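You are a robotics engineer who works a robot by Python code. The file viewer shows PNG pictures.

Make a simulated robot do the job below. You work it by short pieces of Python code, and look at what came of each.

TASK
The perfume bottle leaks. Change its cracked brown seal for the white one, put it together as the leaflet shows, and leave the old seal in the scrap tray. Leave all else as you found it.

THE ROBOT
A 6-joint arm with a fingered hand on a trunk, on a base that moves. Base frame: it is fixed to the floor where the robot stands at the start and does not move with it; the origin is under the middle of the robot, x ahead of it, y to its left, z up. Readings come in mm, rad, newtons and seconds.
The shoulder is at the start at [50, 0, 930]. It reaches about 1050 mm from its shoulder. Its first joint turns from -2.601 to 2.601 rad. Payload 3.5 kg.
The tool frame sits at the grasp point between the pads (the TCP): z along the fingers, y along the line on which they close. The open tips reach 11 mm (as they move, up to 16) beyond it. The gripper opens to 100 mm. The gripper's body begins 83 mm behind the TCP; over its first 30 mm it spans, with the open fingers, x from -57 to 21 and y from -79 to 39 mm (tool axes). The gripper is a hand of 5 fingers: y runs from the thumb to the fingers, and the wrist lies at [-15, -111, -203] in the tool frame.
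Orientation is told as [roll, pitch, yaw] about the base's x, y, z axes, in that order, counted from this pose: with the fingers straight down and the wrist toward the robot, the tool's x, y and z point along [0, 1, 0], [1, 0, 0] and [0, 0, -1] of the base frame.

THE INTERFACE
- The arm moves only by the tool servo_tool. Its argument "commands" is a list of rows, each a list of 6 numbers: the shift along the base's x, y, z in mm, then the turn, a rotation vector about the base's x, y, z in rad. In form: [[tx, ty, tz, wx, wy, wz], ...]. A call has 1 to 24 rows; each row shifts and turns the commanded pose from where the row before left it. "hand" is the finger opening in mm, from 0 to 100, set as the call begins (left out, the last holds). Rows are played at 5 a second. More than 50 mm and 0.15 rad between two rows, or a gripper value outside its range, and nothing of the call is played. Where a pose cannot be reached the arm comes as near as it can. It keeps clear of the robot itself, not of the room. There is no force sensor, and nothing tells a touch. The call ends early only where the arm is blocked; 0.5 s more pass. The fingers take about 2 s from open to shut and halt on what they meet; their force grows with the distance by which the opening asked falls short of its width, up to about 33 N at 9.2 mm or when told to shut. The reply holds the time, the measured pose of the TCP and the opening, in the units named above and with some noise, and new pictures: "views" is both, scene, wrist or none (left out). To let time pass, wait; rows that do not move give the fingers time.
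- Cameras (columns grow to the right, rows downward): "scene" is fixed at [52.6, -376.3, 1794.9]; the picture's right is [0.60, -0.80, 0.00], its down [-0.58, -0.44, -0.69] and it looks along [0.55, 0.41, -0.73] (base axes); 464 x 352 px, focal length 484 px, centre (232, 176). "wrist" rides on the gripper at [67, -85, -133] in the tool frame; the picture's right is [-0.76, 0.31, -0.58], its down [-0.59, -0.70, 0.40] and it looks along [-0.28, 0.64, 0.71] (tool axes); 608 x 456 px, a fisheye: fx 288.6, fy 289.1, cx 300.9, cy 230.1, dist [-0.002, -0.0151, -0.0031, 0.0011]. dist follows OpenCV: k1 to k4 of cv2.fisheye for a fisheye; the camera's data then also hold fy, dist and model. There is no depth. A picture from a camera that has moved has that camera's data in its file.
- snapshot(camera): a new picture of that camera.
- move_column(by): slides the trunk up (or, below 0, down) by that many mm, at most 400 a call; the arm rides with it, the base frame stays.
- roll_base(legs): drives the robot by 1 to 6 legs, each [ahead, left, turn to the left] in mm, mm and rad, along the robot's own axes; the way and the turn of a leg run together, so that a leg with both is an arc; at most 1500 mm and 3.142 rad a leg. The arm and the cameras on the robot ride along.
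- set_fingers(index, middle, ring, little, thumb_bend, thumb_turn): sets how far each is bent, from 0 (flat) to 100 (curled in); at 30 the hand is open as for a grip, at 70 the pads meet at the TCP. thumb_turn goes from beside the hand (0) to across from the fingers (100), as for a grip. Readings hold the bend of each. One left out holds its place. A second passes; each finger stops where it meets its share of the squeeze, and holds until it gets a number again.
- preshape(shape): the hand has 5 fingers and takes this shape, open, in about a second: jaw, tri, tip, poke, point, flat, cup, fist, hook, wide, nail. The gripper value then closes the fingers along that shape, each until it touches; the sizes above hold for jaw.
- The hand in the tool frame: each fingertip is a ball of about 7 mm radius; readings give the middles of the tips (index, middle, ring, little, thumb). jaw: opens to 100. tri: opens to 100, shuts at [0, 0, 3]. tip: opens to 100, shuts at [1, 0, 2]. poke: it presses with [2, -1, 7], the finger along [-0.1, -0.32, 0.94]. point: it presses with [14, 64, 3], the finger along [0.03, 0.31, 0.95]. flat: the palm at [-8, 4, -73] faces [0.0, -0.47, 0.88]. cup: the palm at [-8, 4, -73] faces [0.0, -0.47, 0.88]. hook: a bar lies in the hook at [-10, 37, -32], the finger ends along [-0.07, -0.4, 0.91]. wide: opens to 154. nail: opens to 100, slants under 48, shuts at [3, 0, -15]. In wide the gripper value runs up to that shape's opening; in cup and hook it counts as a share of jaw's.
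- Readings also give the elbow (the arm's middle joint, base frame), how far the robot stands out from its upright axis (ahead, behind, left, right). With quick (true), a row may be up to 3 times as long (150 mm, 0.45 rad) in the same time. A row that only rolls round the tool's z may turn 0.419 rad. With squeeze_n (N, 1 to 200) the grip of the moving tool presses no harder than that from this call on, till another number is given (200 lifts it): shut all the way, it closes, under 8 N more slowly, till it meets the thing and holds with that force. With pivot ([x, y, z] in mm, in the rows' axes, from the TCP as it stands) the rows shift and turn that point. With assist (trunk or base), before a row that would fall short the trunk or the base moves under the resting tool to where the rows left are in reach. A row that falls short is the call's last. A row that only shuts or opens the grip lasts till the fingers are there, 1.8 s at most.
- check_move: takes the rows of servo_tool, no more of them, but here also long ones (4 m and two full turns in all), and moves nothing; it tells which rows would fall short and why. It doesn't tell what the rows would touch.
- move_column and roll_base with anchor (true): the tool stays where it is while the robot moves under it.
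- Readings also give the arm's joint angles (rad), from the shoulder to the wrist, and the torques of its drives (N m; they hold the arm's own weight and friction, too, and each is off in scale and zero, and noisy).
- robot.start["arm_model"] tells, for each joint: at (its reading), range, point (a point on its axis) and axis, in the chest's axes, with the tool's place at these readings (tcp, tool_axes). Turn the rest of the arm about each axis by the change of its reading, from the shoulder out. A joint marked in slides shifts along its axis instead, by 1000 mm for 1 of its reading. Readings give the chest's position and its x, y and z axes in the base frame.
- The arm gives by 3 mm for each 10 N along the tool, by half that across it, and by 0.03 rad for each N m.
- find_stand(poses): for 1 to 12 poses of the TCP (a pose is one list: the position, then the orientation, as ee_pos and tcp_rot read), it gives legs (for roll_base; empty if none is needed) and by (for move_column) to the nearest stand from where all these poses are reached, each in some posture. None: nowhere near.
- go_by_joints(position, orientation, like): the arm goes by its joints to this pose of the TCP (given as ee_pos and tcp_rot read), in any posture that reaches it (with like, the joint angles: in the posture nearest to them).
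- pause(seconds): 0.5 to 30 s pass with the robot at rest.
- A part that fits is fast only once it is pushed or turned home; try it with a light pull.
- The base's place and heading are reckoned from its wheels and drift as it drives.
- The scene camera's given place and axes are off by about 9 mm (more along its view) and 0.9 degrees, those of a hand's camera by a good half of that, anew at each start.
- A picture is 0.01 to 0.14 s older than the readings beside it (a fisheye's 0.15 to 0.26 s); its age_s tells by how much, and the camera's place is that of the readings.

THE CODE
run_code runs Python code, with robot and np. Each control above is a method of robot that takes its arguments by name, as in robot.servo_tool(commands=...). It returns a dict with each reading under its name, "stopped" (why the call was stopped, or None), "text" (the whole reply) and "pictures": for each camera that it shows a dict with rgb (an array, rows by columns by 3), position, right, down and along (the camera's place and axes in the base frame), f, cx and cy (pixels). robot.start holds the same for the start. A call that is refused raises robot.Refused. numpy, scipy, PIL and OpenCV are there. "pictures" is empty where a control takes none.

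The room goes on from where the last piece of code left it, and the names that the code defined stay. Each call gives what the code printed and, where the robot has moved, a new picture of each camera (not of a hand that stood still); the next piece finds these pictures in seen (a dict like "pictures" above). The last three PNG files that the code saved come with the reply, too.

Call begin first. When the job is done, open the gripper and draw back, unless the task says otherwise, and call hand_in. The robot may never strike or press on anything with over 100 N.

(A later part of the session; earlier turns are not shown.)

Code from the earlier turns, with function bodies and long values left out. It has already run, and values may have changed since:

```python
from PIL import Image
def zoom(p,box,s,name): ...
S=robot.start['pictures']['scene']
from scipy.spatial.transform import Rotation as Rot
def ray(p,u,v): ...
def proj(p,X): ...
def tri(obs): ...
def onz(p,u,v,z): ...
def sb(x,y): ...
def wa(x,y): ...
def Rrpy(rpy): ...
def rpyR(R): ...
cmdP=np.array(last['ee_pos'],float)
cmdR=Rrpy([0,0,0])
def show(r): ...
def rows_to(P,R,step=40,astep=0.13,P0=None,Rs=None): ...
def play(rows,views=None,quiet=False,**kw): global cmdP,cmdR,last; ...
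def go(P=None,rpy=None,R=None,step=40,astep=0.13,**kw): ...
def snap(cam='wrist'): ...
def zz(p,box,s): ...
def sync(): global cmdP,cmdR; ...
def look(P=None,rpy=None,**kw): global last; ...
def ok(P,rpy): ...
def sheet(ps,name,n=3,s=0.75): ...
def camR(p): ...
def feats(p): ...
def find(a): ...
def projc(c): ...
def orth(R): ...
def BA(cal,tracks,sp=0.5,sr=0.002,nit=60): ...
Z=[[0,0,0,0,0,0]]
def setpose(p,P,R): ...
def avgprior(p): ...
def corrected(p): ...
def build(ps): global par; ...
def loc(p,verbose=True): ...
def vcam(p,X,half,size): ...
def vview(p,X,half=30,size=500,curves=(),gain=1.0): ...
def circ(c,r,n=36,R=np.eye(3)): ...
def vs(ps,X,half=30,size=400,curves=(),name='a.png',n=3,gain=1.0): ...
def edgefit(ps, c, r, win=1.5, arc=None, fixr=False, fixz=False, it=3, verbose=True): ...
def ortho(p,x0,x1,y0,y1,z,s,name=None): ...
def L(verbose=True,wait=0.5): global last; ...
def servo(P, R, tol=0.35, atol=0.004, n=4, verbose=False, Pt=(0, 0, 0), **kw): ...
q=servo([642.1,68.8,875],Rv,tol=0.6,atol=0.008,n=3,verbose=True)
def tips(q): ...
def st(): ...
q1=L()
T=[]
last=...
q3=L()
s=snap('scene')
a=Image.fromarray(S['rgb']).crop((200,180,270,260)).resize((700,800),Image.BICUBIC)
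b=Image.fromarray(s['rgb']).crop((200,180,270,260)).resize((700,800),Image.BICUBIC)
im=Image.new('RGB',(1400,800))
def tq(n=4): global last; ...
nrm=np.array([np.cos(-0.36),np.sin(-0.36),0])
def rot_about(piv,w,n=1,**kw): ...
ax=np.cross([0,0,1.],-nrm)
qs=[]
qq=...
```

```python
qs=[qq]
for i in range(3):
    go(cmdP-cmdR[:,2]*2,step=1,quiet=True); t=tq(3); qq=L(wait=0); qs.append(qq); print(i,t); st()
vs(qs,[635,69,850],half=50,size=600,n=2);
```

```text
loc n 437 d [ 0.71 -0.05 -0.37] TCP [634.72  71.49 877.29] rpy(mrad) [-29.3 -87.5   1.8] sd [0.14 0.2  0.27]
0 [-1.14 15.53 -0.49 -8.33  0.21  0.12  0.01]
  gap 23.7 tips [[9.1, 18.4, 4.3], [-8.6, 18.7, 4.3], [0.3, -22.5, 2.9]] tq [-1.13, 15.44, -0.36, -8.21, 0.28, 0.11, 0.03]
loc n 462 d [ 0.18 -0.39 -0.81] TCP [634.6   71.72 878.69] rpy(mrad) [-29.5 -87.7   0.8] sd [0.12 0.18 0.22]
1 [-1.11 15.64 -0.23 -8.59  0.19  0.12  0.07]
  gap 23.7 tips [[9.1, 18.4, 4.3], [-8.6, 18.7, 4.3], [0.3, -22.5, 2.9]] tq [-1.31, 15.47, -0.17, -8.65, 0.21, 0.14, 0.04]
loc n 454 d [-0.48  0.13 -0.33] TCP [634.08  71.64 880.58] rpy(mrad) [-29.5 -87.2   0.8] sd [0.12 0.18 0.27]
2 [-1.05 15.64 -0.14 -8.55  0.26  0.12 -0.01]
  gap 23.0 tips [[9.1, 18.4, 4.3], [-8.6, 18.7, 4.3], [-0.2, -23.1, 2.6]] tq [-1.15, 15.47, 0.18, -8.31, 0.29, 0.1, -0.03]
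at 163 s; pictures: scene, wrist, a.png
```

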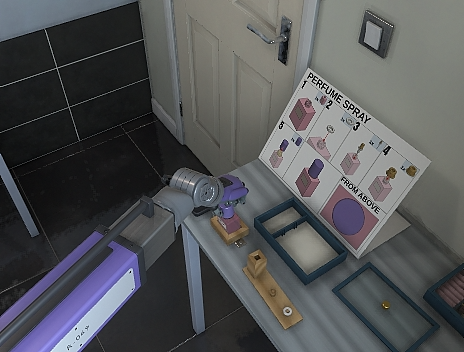

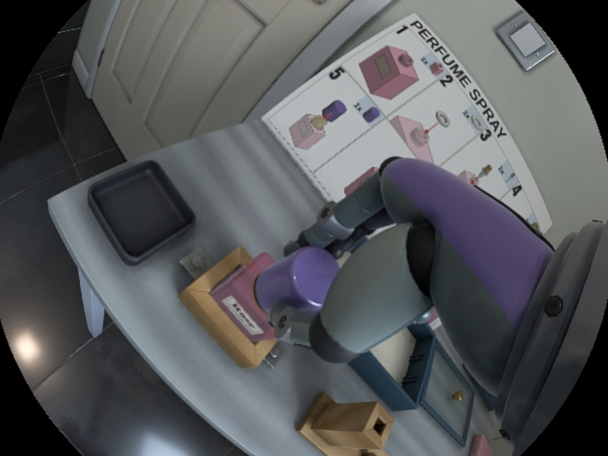

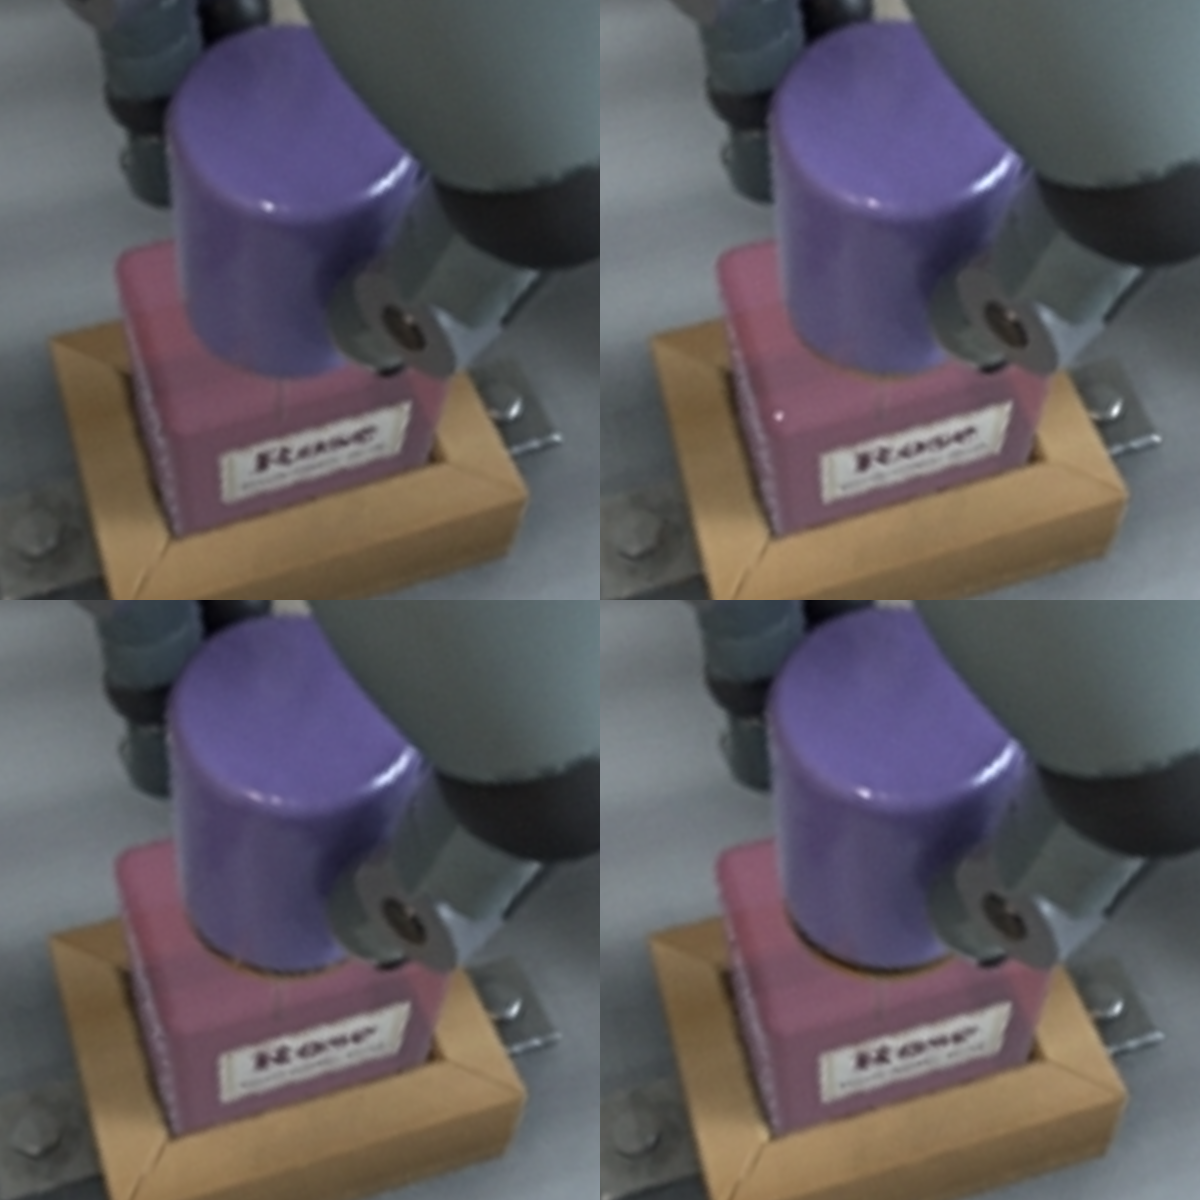

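```python
go(cmdP-cmdR[:,2]*4,step=1,quiet=True); print(tq(2)); qa=L(wait=0)
rot_about([643,69,790],-ax*0.11,n=10,quiet=True); print(tq(2)); qb=L(wait=0)
go(cmdP-cmdR[:,2]*4,step=1,quiet=True); print(tq(2)); qc=L(wait=0)
vs([qa,qb,qc],[635,69,850],half=50,size=600,n=3);
```

```text
[-0.33 15.38 -0.38 -7.12  0.03  0.14 -0.04]
loc n 440 d [-0.55  0.3  -0.79] TCP [633.71  71.34 883.94] rpy(mrad) [-29.7 -87.4   0.8] sd [0.13 0.19 0.25]
[ 0.44 16.72 -0.42 -2.79 -0.1   0.65 -0.01]
loc n 482 d [ 0.17 -0.21  0.16] TCP [642.48  68.28 885.64] rpy(mrad) [ 8.7 18.7  0.2] sd [0.12 0.15 0.2 ]
[ 0.83 16.52 -0.38 -2.62 -0.13  0.63 -0.01]
loc n 476 d [-0.01 -0.69 -0.36] TCP [642.28  68.6  889.28] rpy(mrad) [ 8.5 18.2 -1.1] sd [0.11 0.13 0.18]
at 170 s; pictures: scene, wrist, a.png
```

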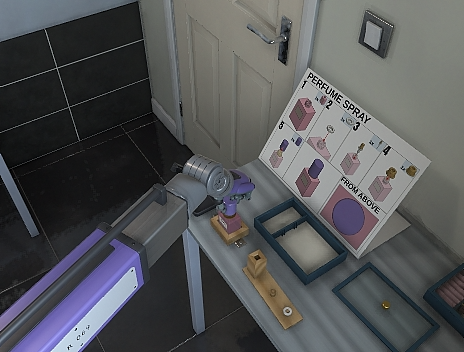

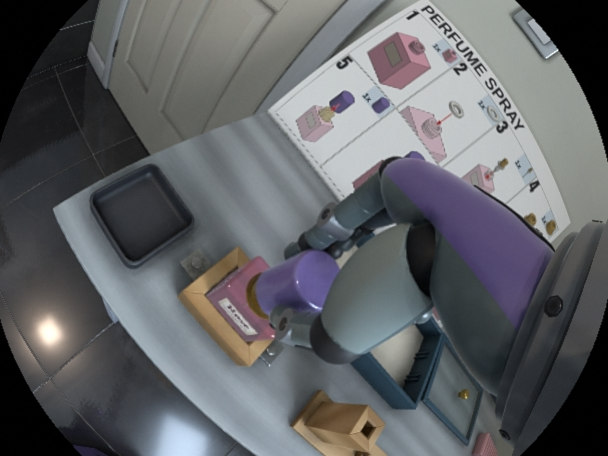

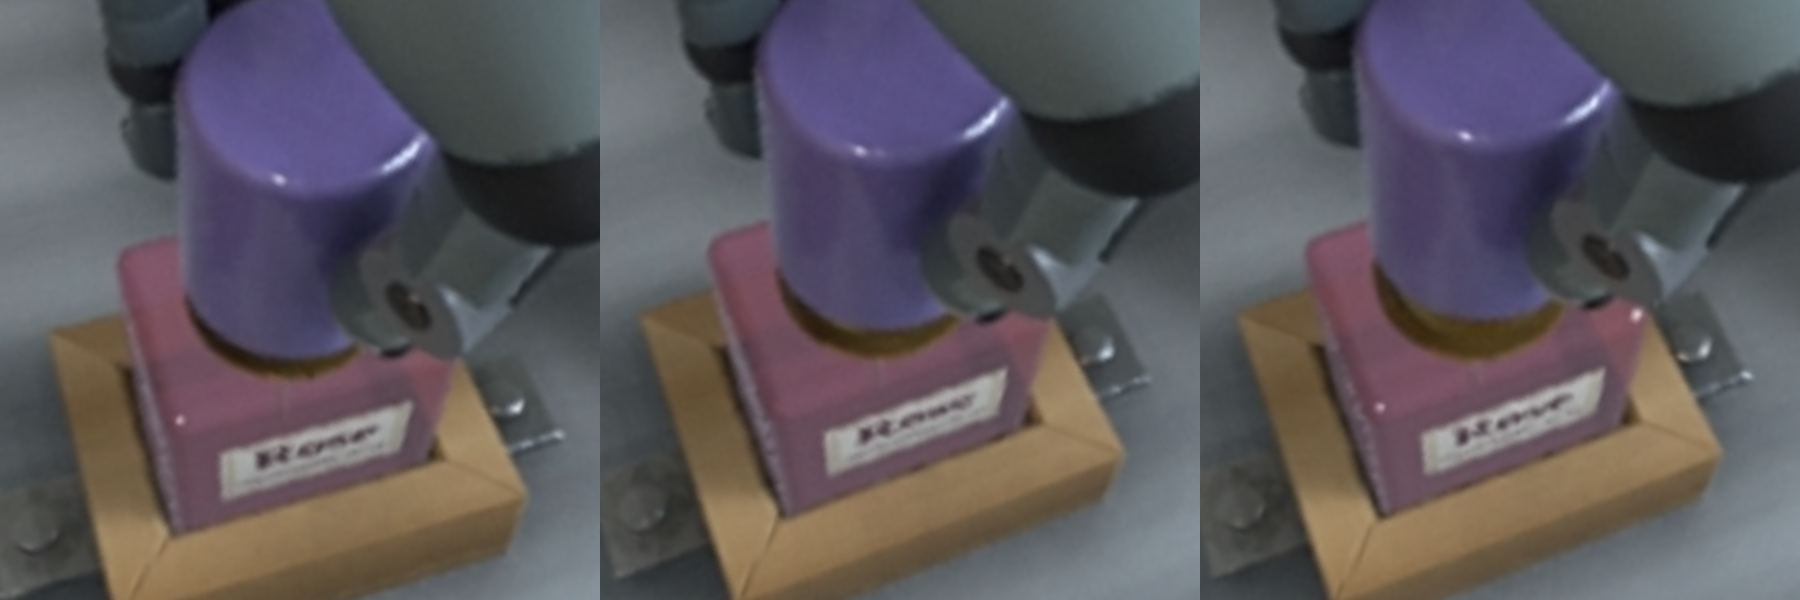

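```python
go(cmdP+[0,0,20],step=3,quiet=True); go(cmdP+[0,0,35],step=8); qa=L(); st()
go([785,125,945],step=25); go([785,125,830],step=20); qb=L(); st()
vs([qa],[643,69,880],half=70,size=700,name='a.png'); vs([qb],[785,125,810],half=70,size=700,name='b.png');
```

```text
t 173.4 pos [639.8, 67.1, 943.9] rot [0.008, 0.019, -0.001] gap 23.5 stop None
loc n 477 d [ 0.33  0.89 -0.55] TCP [641.26  68.32 943.84] rpy(mrad) [ 8.3 18.2 -0.4] sd [0.12 0.13 0.19]
  gap 23.3 tips [[8.9, 17.0, 3.7], [-8.4, 18.7, 4.0], [0.7, -23.8, 3.0]] tq [0.39, 16.05, -0.13, 0.76, -0.04, 0.64, 0.02]
t 175.8 pos [785.6, 125.1, 945.1] rot [0.008, 0.02, -0.001] gap 23.8 stop None
t 177.5 pos [784.4, 123.2, 831.6] rot [0.008, 0.019, -0.001] gap 23.8 stop None
loc n 94 d [ 0.57  0.52 -1.43] TCP [784.89 124.62 829.33] rpy(mrad) [ 7.9 18.4  0.6] sd [0.35 0.36 0.44]
  gap 23.8 tips [[9.9, 17.2, 4.0], [-9.0, 19.1, 3.6], [1.2, -23.8, 3.8]] tq [0.32, 20.35, -0.23, -3.88, -0.2, 0.69, 0.01]
at 178 s; pictures: scene, wrist, a.png, b.png
```

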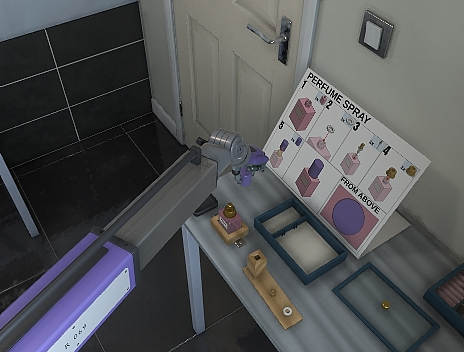

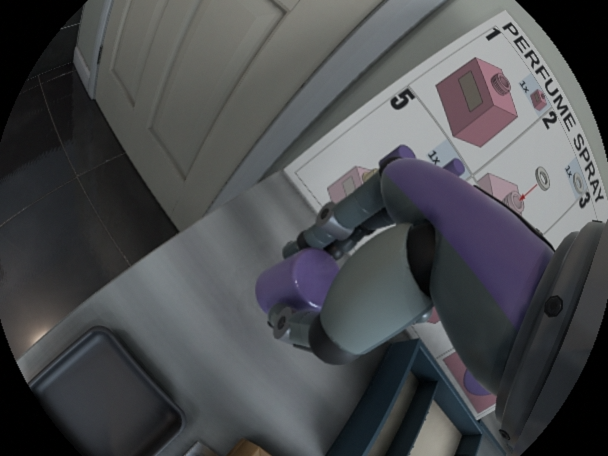

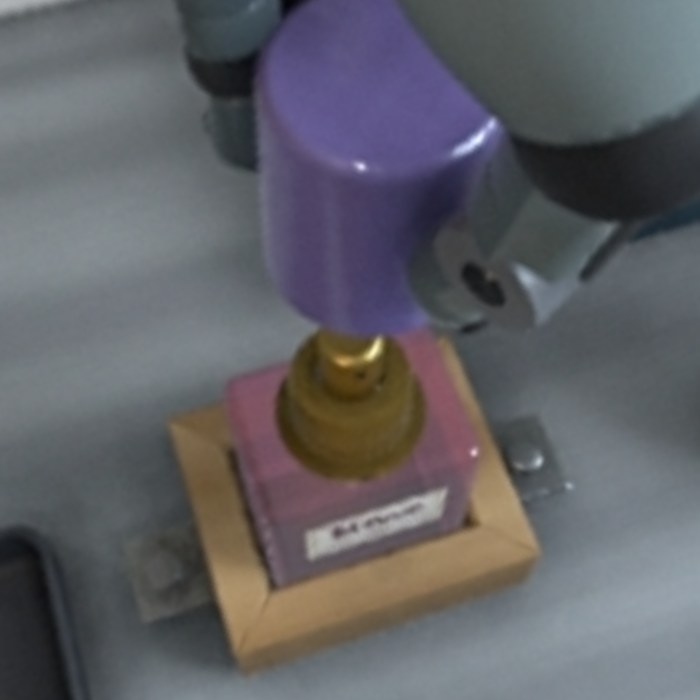

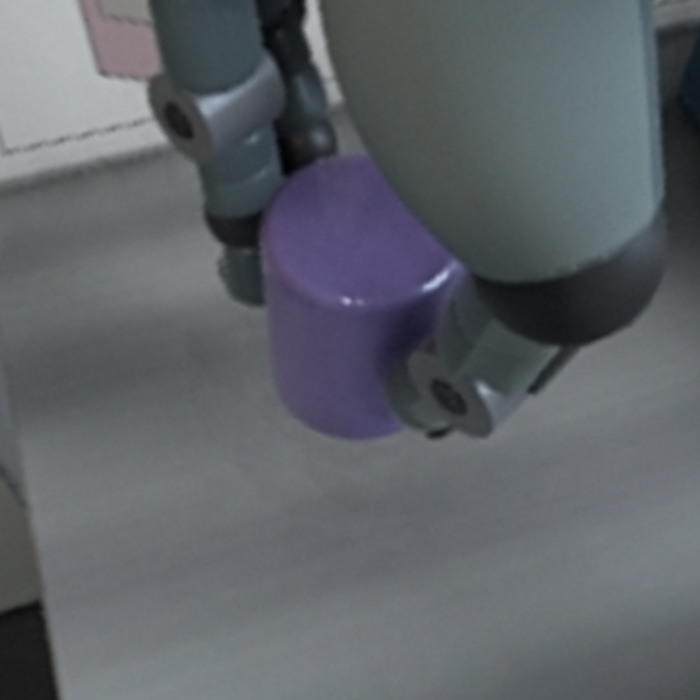

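```python
go(cmdP+[0,0,-20],step=5,quiet=True); t0_=tq(3); qq=L(wait=0); print(t0_)
for i in range(8):
    go(cmdP+[0,0,-1.2],quiet=True); t=tq(3); print(i,cmdP[2].round(1),last['ee_pos'][2],t-t0_)
    if t[1]-t0_[1]<-1.0: break
qq=L(wait=0)
```

```text
loc n 49 d [ 0.62 -0.4  -0.67] TCP [784.61 124.78 809.41] rpy(mrad) [ 8.8 19.9  0.1] sd [0.35 0.33 0.39]
[ 0.41 20.53 -0.15 -4.54 -0.14  0.69 -0.02]
0 808.8 809.7 [-0.07 -0.12 -0.21 -0.34  0.04  0.01  0.  ]
1 807.6 806.9 [ 0.19 -0.09 -0.12 -0.15  0.03  0.05  0.04]
2 806.4 805.3 [ 0.08  0.08 -0.54 -0.17  0.04  0.07  0.02]
3 805.2 804.7 [-0.09 -0.25 -0.15 -0.49  0.02  0.    0.04]
4 804.0 804.4 [ 0.1  -0.62 -0.04 -0.04  0.02  0.    0.04]
5 802.8 804.4 [ 0.01 -0.64 -0.21 -0.68  0.04  0.01  0.02]
6 801.6 803.9 [-0.07 -2.46 -0.22 -0.29 -0.01 -0.27 -0.  ]
loc n 42 d [ 1.   -0.52 -0.32] TCP [784.85 125.42 803.2 ] rpy(mrad) [ 8.1 21.6 -1.1] sd [0.37 0.33 0.4 ]
at 194 s; pictures: scene, wrist
```

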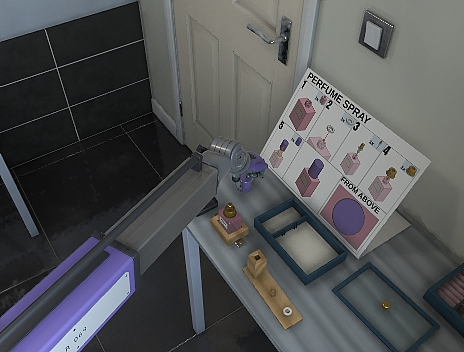

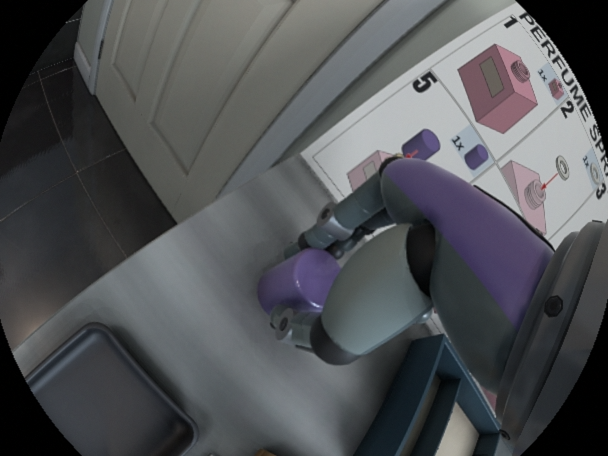

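```python
go(cmdP+[0,0,1],quiet=True)
play(Z*2,hand=40,quiet=True); play(Z,hand=56,quiet=True); st()
go(cmdP+[0,0,60],step=10,quiet=True); capv=[L()]
go([740,110,930],[0,0,0],quiet=True,hand=80); capv.append(L())
def views_(lst):
    out=[]
    for P,rp in lst:
        if ok(P,rp): go(P,rp,quiet=True); out.append(L())
    return out
colv=views_([([660,50,915],[0,0,0]),([690,50,915],[0,0,0.6]),([660,0,905],[0,0,0.6]),([630,10,900],[0,0,0.0]),([600,40,905],[0,0,-0.5]),([590,90,910],[0,0,-0.9])])
pk=vs(colv,[643,69,862],half=28,size=500);
```

```text
gap 54.8 tips [[8.9, 34.5, 3.7], [-8.2, 34.8, 3.4], [0.0, -36.0, 2.4]] tq [0.4, 20.2, -0.05, -4.41, -0.06, 0.75, 0.01]
loc n 137 d [ 0.22  0.34 -0.97] TCP [784.89 124.39 861.02] rpy(mrad) [ 8.4 17.5  1. ] sd [0.23 0.25 0.43]
loc n 245 d [-0.45 -0.26 -0.29] TCP [737.92 110.96 929.63] rpy(mrad) [-1.7 -1.6  1.1] sd [0.2  0.21 0.33]
loc n 494 d [-0.01 -0.35 -1.26] TCP [658.1   51.02 914.11] rpy(mrad) [-1.9 -0.8  0.1] sd [0.1  0.12 0.2 ]
loc n 242 d [ 0.24 -0.11 -0.76] TCP [689.18  48.64 915.04] rpy(mrad) [  1.9   3.1 608.4] sd [0.11 0.16 0.24]
loc n 331 d [-0.87 -0.77 -0.26] TCP [658.3   -0.5  904.06] rpy(mrad) [  0.6   3.4 606.5] sd [0.1  0.13 0.2 ]
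loc n 549 d [ 0.53  0.67 -0.61] TCP [628.88  10.18 899.46] rpy(mrad) [-3.4  0.3  1.4] sd [0.08 0.12 0.19]
loc n 521 d [0.   0.88 0.01] TCP [599.21  41.27 905.09] rpy(mrad) [   2.1   -0.3 -498.8] sd [0.13 0.15 0.24]
loc n 350 d [-0.05  0.   -0.15] TCP [588.42  90.77 910.55] rpy(mrad) [   4.    -3.3 -897.3] sd [0.21 0.16 0.31]
at 211 s; pictures: scene, wrist, a.png
```

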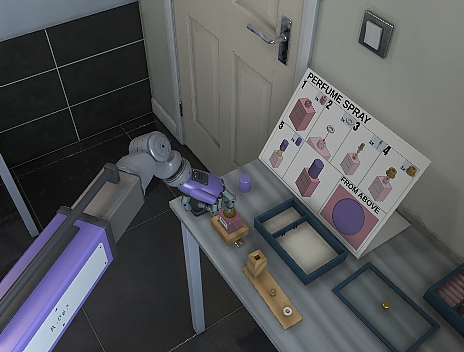

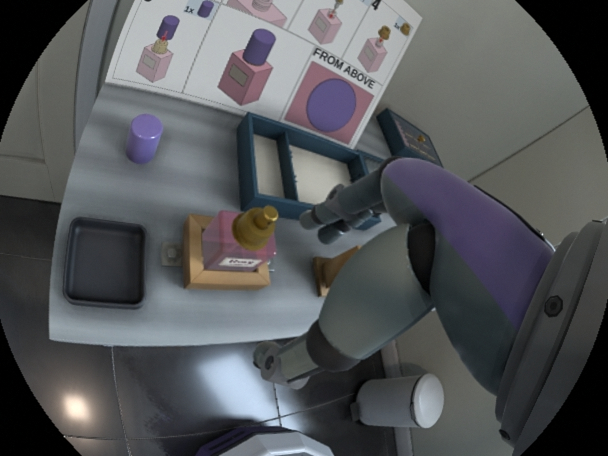

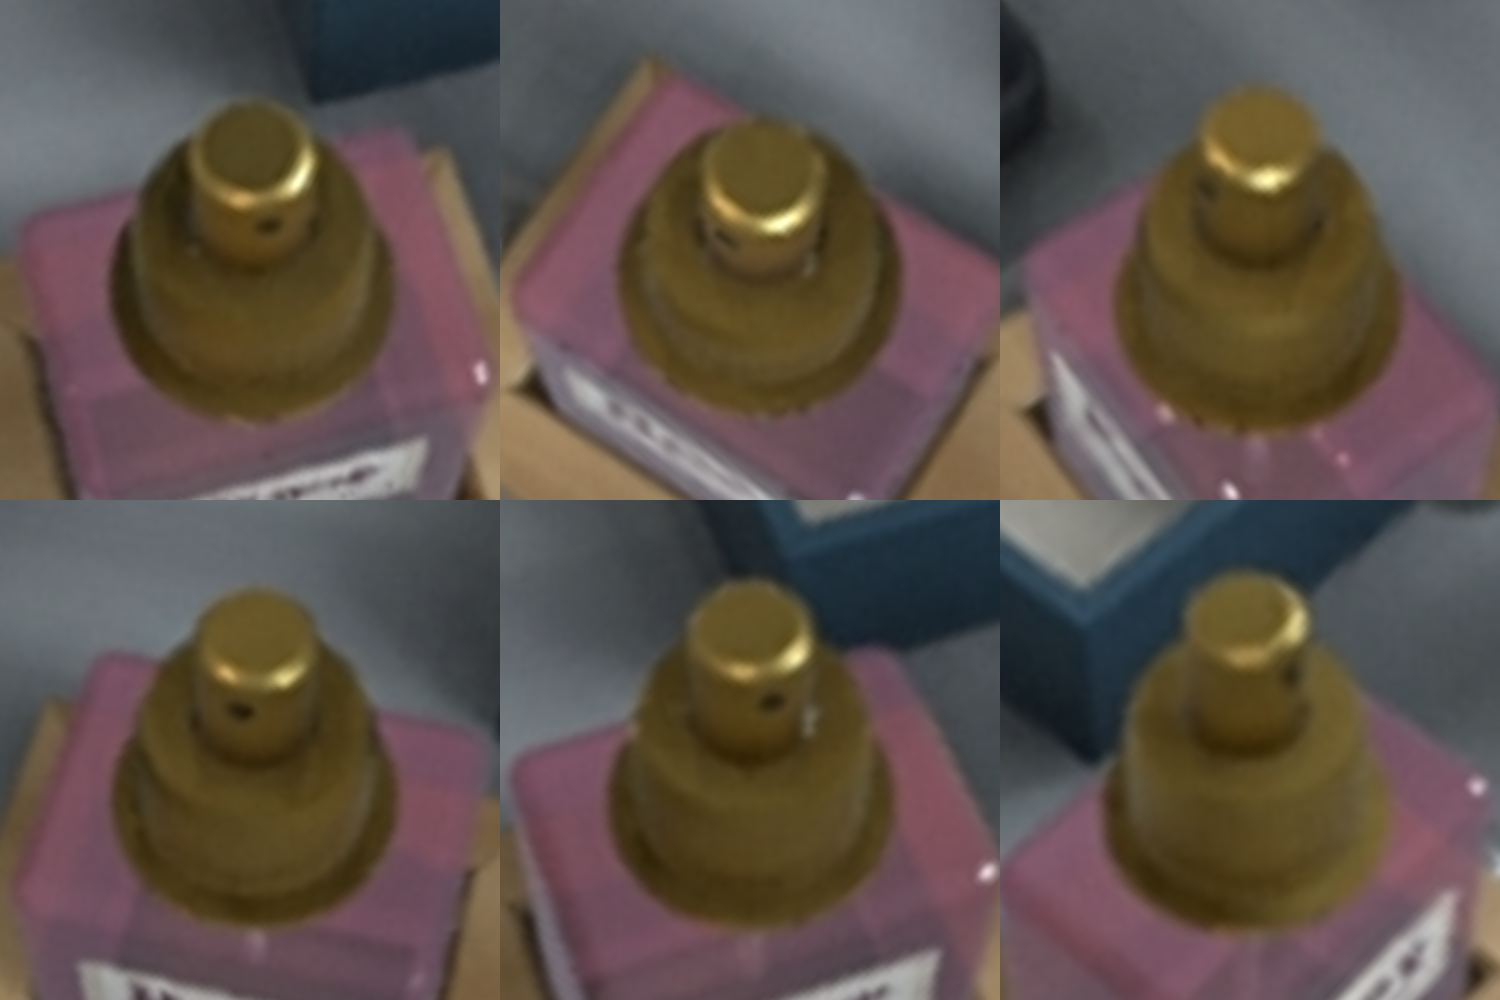

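```python
print('pump top',tri([pk(253,150),pk(763,171),pk(1259,133),pk(257,633),pk(751,626),pk(1246,611)]))
print('nozzle',tri([pk(268,225),pk(724,240),pk(1207,188),pk(241,710),pk(769,701),pk(1289,676)]))
fl=edgefit(colv,[643,69,850],16.5,arc=(0,100),win=2); fl=edgefit(colv,fl[:3],fl[3],arc=(0,100),win=1.2)
pt=edgefit(colv,[643,69,882],6.3,arc=(80,180),win=2)
ct=edgefit(colv,[643,69,868],13,arc=(90,135),win=2)
pk=vs(colv,[643,69,862],half=28,size=500,curves=[circ(fl[:3],fl[3]),circ(pt[:3],pt[3]),circ(ct[:3],ct[3])],gain=1.4);
```

```text
pump top (array([643.84,  68.13, 883.91]), array([0.14, 0.48, 0.23, 0.05, 0.13, 0.06]))
nozzle (array([637.79,  70.39, 879.06]), array([0.16, 0.08, 0.24, 0.2 , 0.14, 0.13]))
circle [643.81  68.33 849.6   16.87] n 198 mad 0.139
circle [643.85  68.34 849.51  16.87] n 198 mad 0.165
circle [643.81  68.16 883.02   6.32] n 198 mad 0.147
circle [643.72  68.31 866.95  12.83] n 95 mad 0.257
at 211 s; pictures: a.png
```

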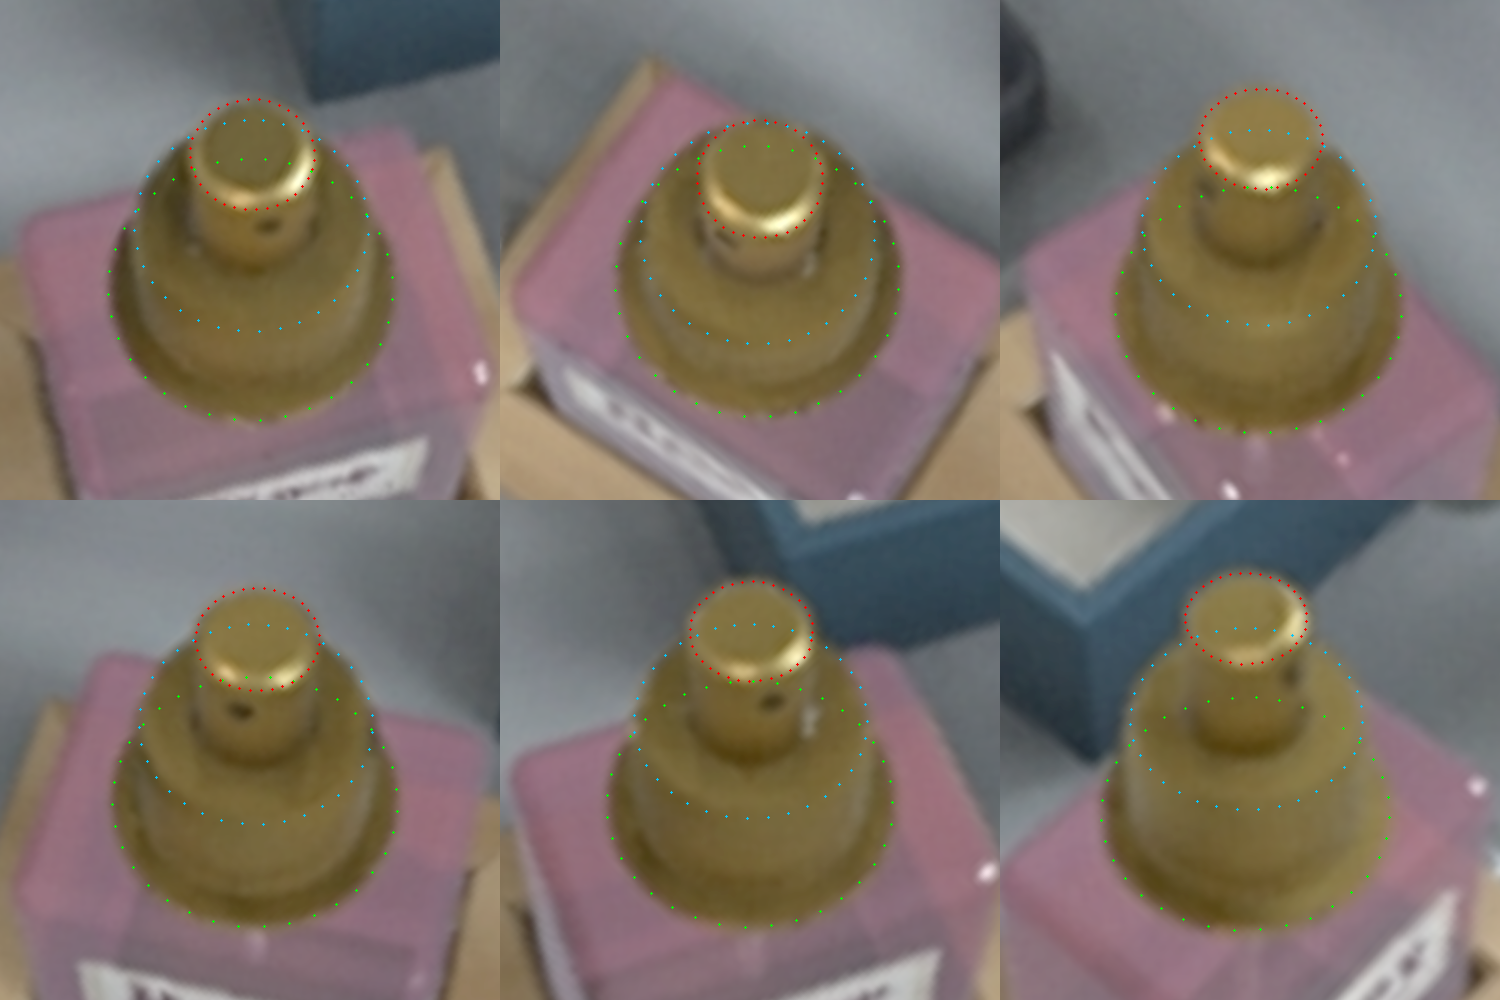

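```python
go([643,68.3,915],[0,0,-0.6],hand=55)
for y in (-1.6,-1.4,-1.2,-1.0,0.8,1.0,1.2,1.4,1.6,1.8):
    t=robot.check_move(commands=[[0,0,-51,0,0,0],[0,0,0,0,0,y+0.6]])['text']; print(y,t.split('\n')[0][:110])
zoom(qq,(490,40,608,240),5,'a.png')
zoom(capv[0],(400,30,600,230),5,'b.png')
```

```text
t 212.5 pos [642.8, 68.0, 916.3] rot [0.002, 0.0, -0.594] gap 56.7 stop None
-1.6 every row is in reach
-1.4 every row is in reach
-1.2 every row is in reach
-1.0 every row is in reach
0.8 every row is in reach
1.0 every row is in reach
1.2 every row is in reach
1.4 every row is in reach
1.6 every row is in reach
1.8 every row is in reach
at 213 s; pictures: scene, wrist, a.png, b.png
```

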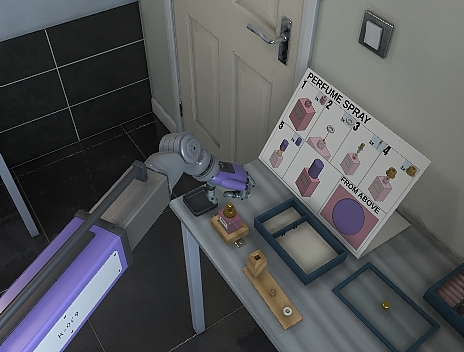

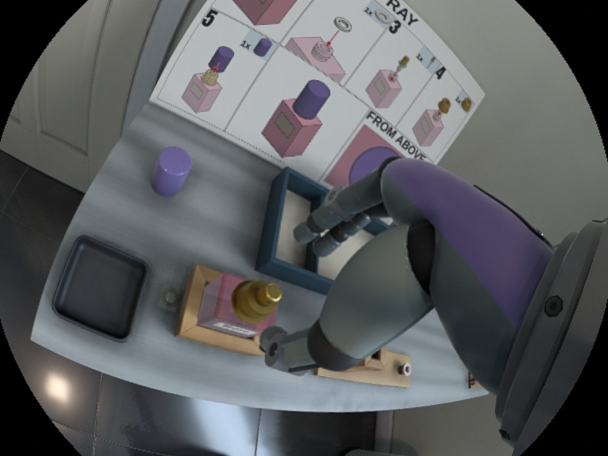

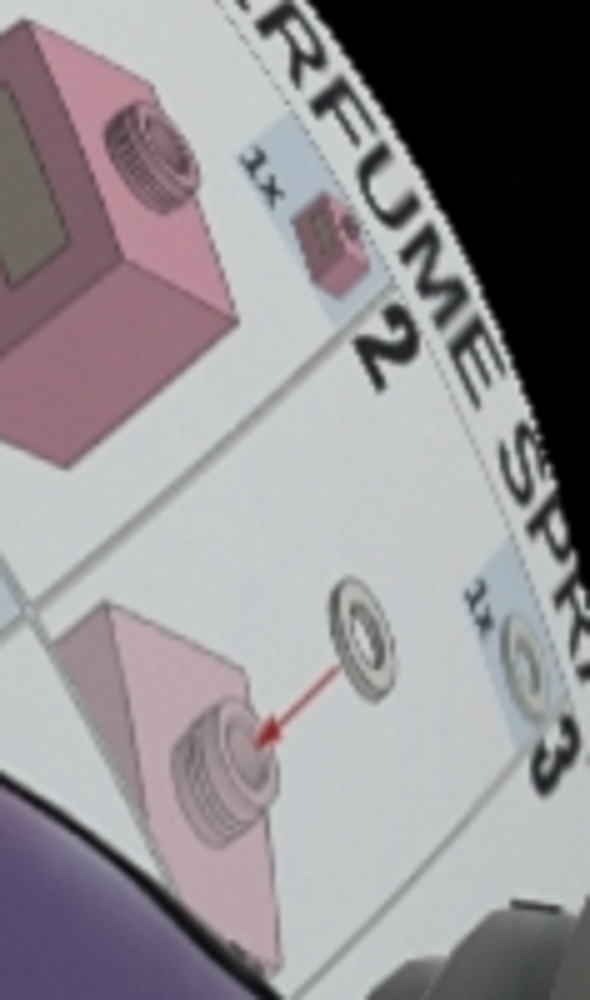

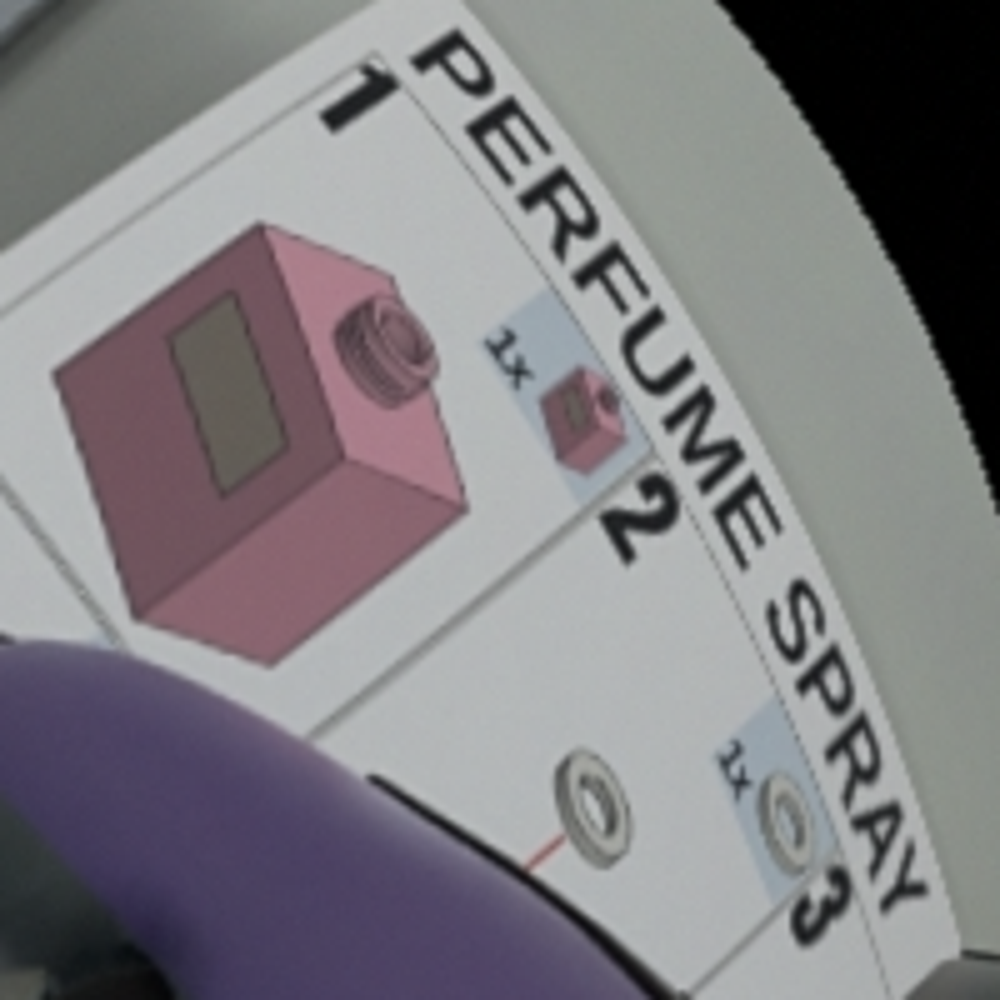

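```python
B=np.array([643.8,68.3])
R1=Rrpy([0,0,-1.2])
go([643.8,68.3,905],R=R1,hand=46)
q=servo([*B,903],R1,tol=0.8,atol=0.008,n=2,Pt=(0,-0.5,0))
go(cmdP+[0,0,-38],step=8,quiet=True)
q=servo([*B,864],R1,tol=0.5,atol=0.008,n=3,Pt=(0,-0.5,0)); st(); print(tq())
play(Z*2,hand=0,squeeze_n=20); q1=L(); st(); print(tq())
vs([q,q1],[*B,860],half=40,size=600,curves=[circ(fl[:3],fl[3]),circ(pt[:3],pt[3])]);
```

```text
t 214.0 pos [643.5, 68.0, 904.4] rot [0.003, -0.003, -1.195] gap 45.8 stop None
servo it 1 err [-0.34 -0.12  0.47] ang mrad [0.4  1.27 1.61] TCP [644.32  67.95 902.53]
servo it 1 err [-0.33 -0.3  -0.18] ang mrad [-5.2  -5.16  2.71] TCP [644.31  68.13 864.18]
  gap 46.1 tips [[9.2, 30.5, 4.1], [-9.1, 29.6, 3.6], [-0.2, -30.1, 2.0]] tq [0.43, 17.38, -0.56, -3.06, -0.74, 0.06, -0.04]
[ 0.36 17.38 -0.36 -2.79 -0.81 -0.02  0.03]
t 222.3 pos [644.5, 67.4, 865.0] rot [-0.004, 0.006, -1.203] gap 21.1 stop None
loc n 170 d [ 1.32  0.42 -1.61] TCP [644.62  68.54 862.92] rpy(mrad) [   -0.8     4.7 -1202.6] sd [0.4  0.23 0.42]
  gap 19.8 tips [[8.5, 14.8, 4.1], [-9.2, 13.5, 3.2], [0.6, -19.0, 2.1]] tq [1.44, 18.29, -0.42, -3.53, -0.93, -0.07, 0.06]
[ 1.12 17.33 -0.42 -3.38 -0.93 -0.03  0.01]
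at 225 s; pictures: scene, wrist, a.png
```

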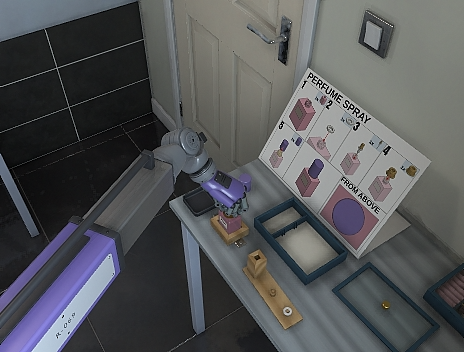

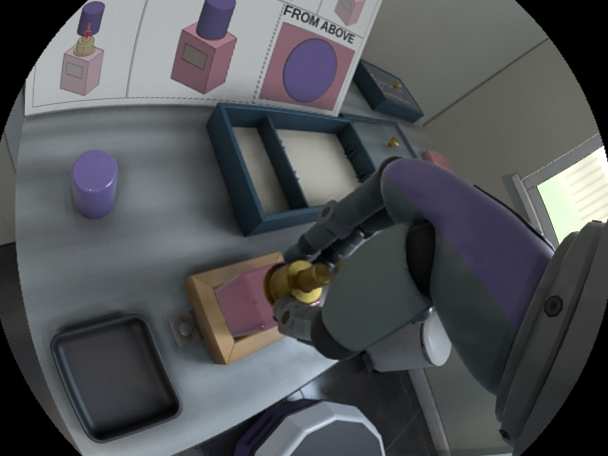

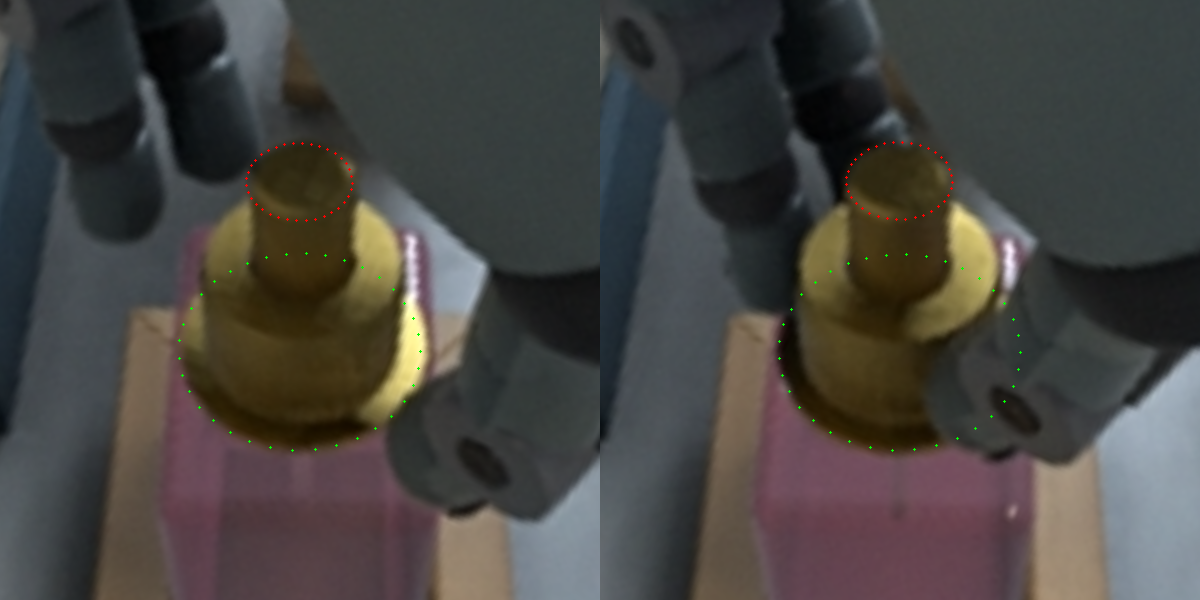

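```python
def turn(ang,dz=0,Pt=(0,-1,0),astep=0.06,**kw):
    n=int(np.ceil(abs(ang)/astep)); Pt=np.array(Pt,float); rows=[]; R=cmdR.copy()
    for i in range(n):
        Rn_=Rot.from_rotvec([0,0,ang/n]).as_matrix()@R
        d=R@Pt-Rn_@Pt+[0,0,dz/n]; rows.append([*map(float,d),0,0,ang/n]); R=Rn_
    return play(rows,**kw)
qs=[q1]
for i in range(3):
    turn(0.2,0.05,astep=0.04,quiet=True); t=tq(3); qq=L(wait=0); qs.append(qq); print(t); st()
vs(qs,[*B,850],half=50,size=500,n=2,curves=[circ(fl[:3],fl[3]),circ(pt[:3],pt[3])]);
```

```text
loc n 241 d [ 0.05  0.6  -0.48] TCP [643.7   67.7  863.91] rpy(mrad) [   -3.8     3.8 -1001. ] sd [0.33 0.21 0.36]
[ 2.26 15.54 -0.33 -2.24 -1.06  0.05 -0.11]
  gap 17.3 tips [[9.6, 14.0, 3.7], [-9.3, 12.6, 3.5], [0.9, -19.0, 1.8]] tq [2.38, 15.83, -0.22, -2.39, -1.04, 0.04, -0.14]
loc n 309 d [ 0.45  0.05 -0.11] TCP [643.84  62.9  867.28] rpy(mrad) [  -8.    -1.3 -798.8] sd [0.23 0.17 0.29]
[-6.04 13.6  -0.18 -1.38  1.32  0.54  0.08]
  gap 2.2 tips [[5.1, 4.6, 1.1], [-9.5, 7.3, 3.9], [-5.4, -0.6, -0.8]] tq [-6.43, 11.81, -0.26, -1.7, 1.66, 0.39, 0.15]
loc n 384 d [ 0.45  1.32 -0.97] TCP [644.58  62.84 867.6 ] rpy(mrad) [  -8.2    3.1 -604.2] sd [0.18 0.16 0.29]
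[-7.04 10.78 -0.32 -2.75  1.91  0.33  0.06]
  gap 0.1 tips [[7.7, 5.3, 1.5], [-8.5, 6.1, 3.6], [-4.0, 1.2, -1.0]] tq [-7.05, 10.86, -0.5, -2.85, 1.93, 0.29, 0.03]
at 234 s; pictures: scene, wrist, a.png
```

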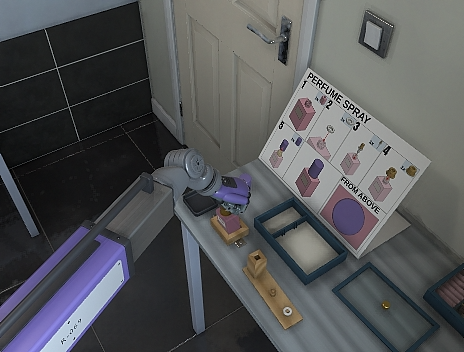

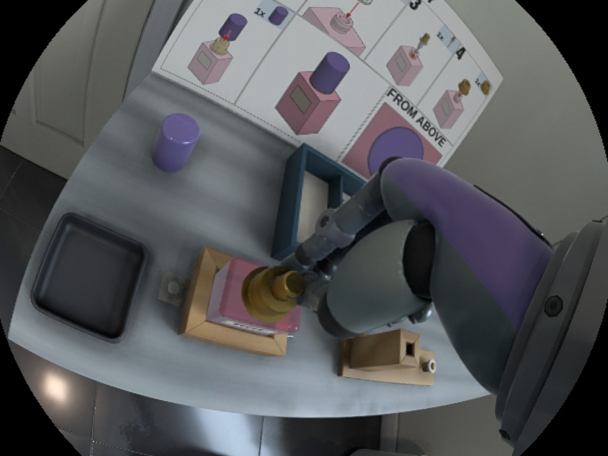

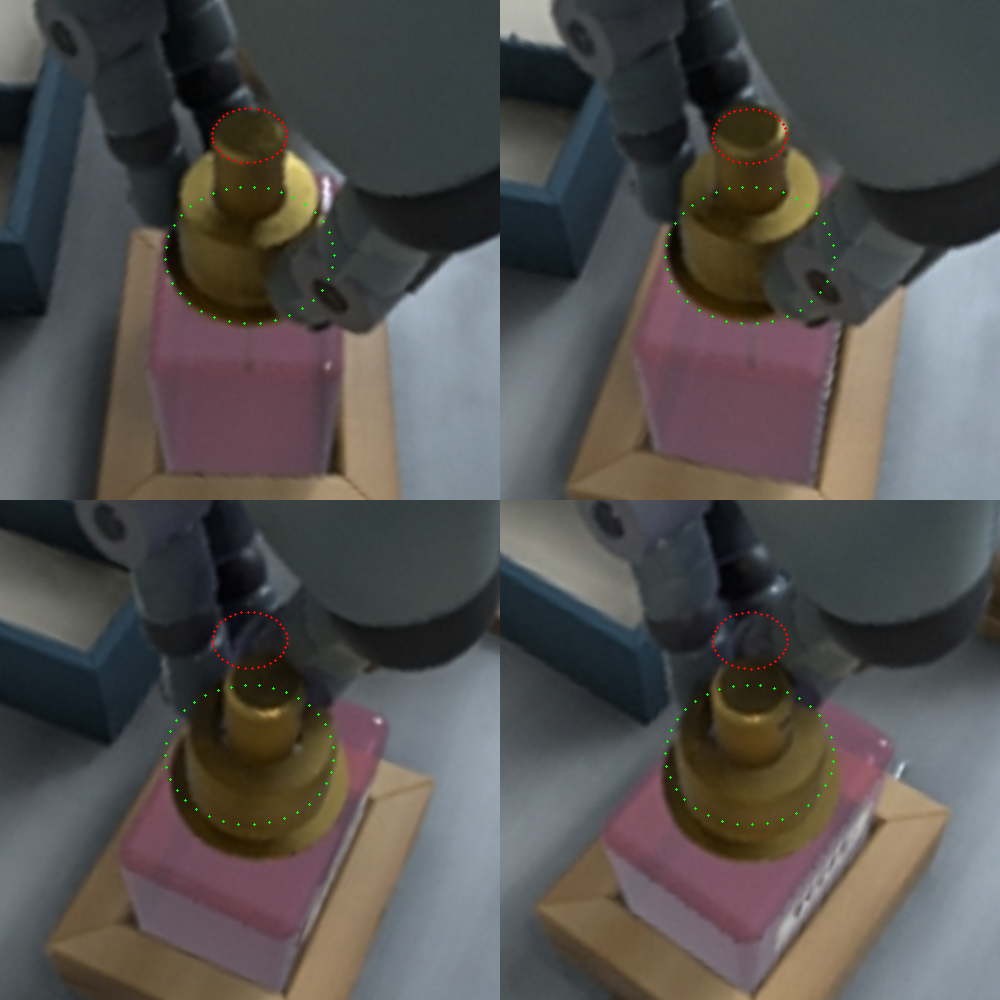

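```python
go(cmdP-cmdR[:,0]*22+[0,0,3],step=1.5); print(tq(2)); qa=L(wait=0); st()
vs([qa],[*B,850],half=50,size=700,curves=[circ(fl[:3],fl[3]),circ(pt[:3],pt[3])]);
```

```text
t 237.3 pos [631.5, 47.4, 866.8] rot [-0.003, 0.009, -0.598] gap 0.1 stop None
[-0.18 16.49 -0.3  -3.12 -0.47  0.53  0.  ]
loc n 391 d [-0.01  0.4   0.17] TCP [631.46  48.33 867.27] rpy(mrad) [  -4.2    9.5 -597.8] sd [0.19 0.17 0.23]
  gap 0.1 tips [[7.6, -0.8, -0.6], [-7.5, 6.9, 5.4], [-3.4, 1.0, -1.1]] tq [-0.62, 16.54, -0.3, -3.08, -0.49, 0.53, -0.02]
at 238 s; pictures: scene, wrist, a.png
```

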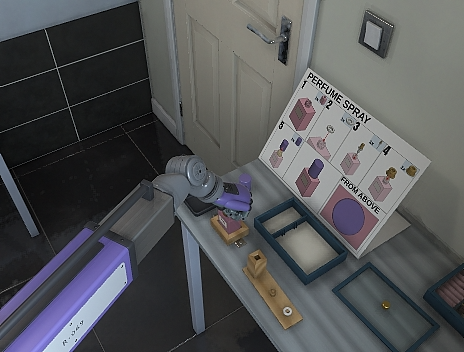

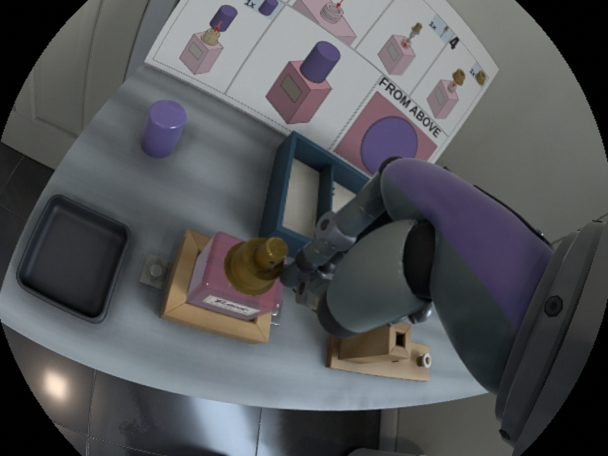

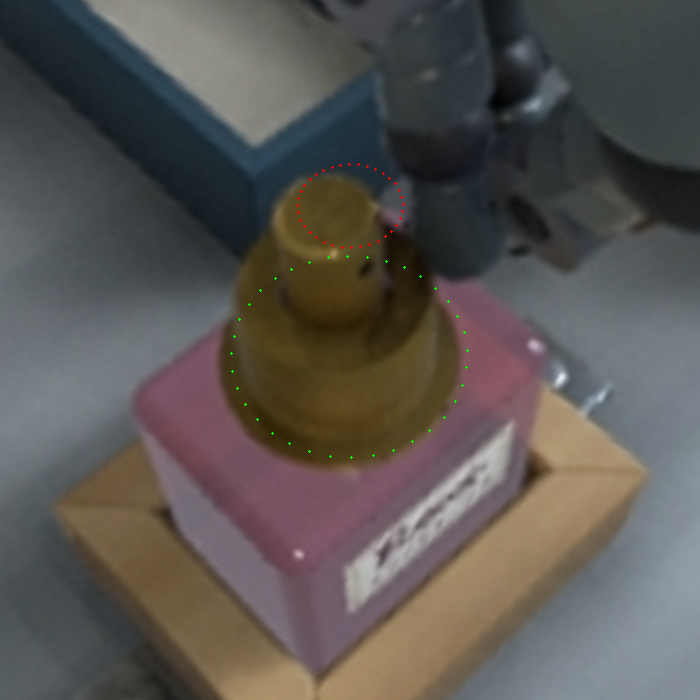

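```python
go(cmdP-cmdR[:,0]*8,step=2,quiet=True); go(cmdP+[0,0,45],step=10,quiet=True); play(Z,hand=80,quiet=True)
def survey():
    return views_([([600,40,912],[0,0,-0.5]),([630,10,908],[0,0,0.0]),([660,50,915],[0,0,0]),([680,20,912],[0,0,0.6])])
colv=survey()
fl=edgefit(colv,[644,70,850],16.9,arc=(0,100),win=2.5,fixr=True); fl=edgefit(colv,fl[:3],fl[3],arc=(0,100),win=1.2,fixr=True)
pt=edgefit(colv,[644,70,883],6.3,arc=(80,180),win=3,fixr=True)
pk=vs(colv,[643,69,850],half=50,size=600,n=2,curves=[circ(fl[:3],fl[3]),circ(pt[:3],pt[3])]);
```

```text
loc n 528 d [ 0.5   0.69 -0.54] TCP [597.7   38.46 911.34] rpy(mrad) [   1.9   -3.3 -496.9] sd [0.12 0.14 0.25]
loc n 593 d [-1.    0.3  -0.12] TCP [629.49   8.95 909.17] rpy(mrad) [-1.2  1.4  3.5] sd [0.08 0.11 0.17]
loc n 481 d [ 0.39 -0.03 -1.31] TCP [658.97  49.81 915.36] rpy(mrad) [-1.8  1.7  2.6] sd [0.1  0.11 0.18]
loc n 308 d [ 0.86 -0.08 -0.33] TCP [678.93  18.64 911.78] rpy(mrad) [  4.6   4.5 600.6] sd [0.1  0.13 0.19]
circle [643.67  68.51 849.94  16.9 ] n 132 mad 0.161
circle [643.67  68.52 849.91  16.9 ] n 132 mad 0.148
circle [643.4   68.5  883.42   6.3 ] n 132 mad 0.202
at 248 s; pictures: scene, wrist, a.png
```

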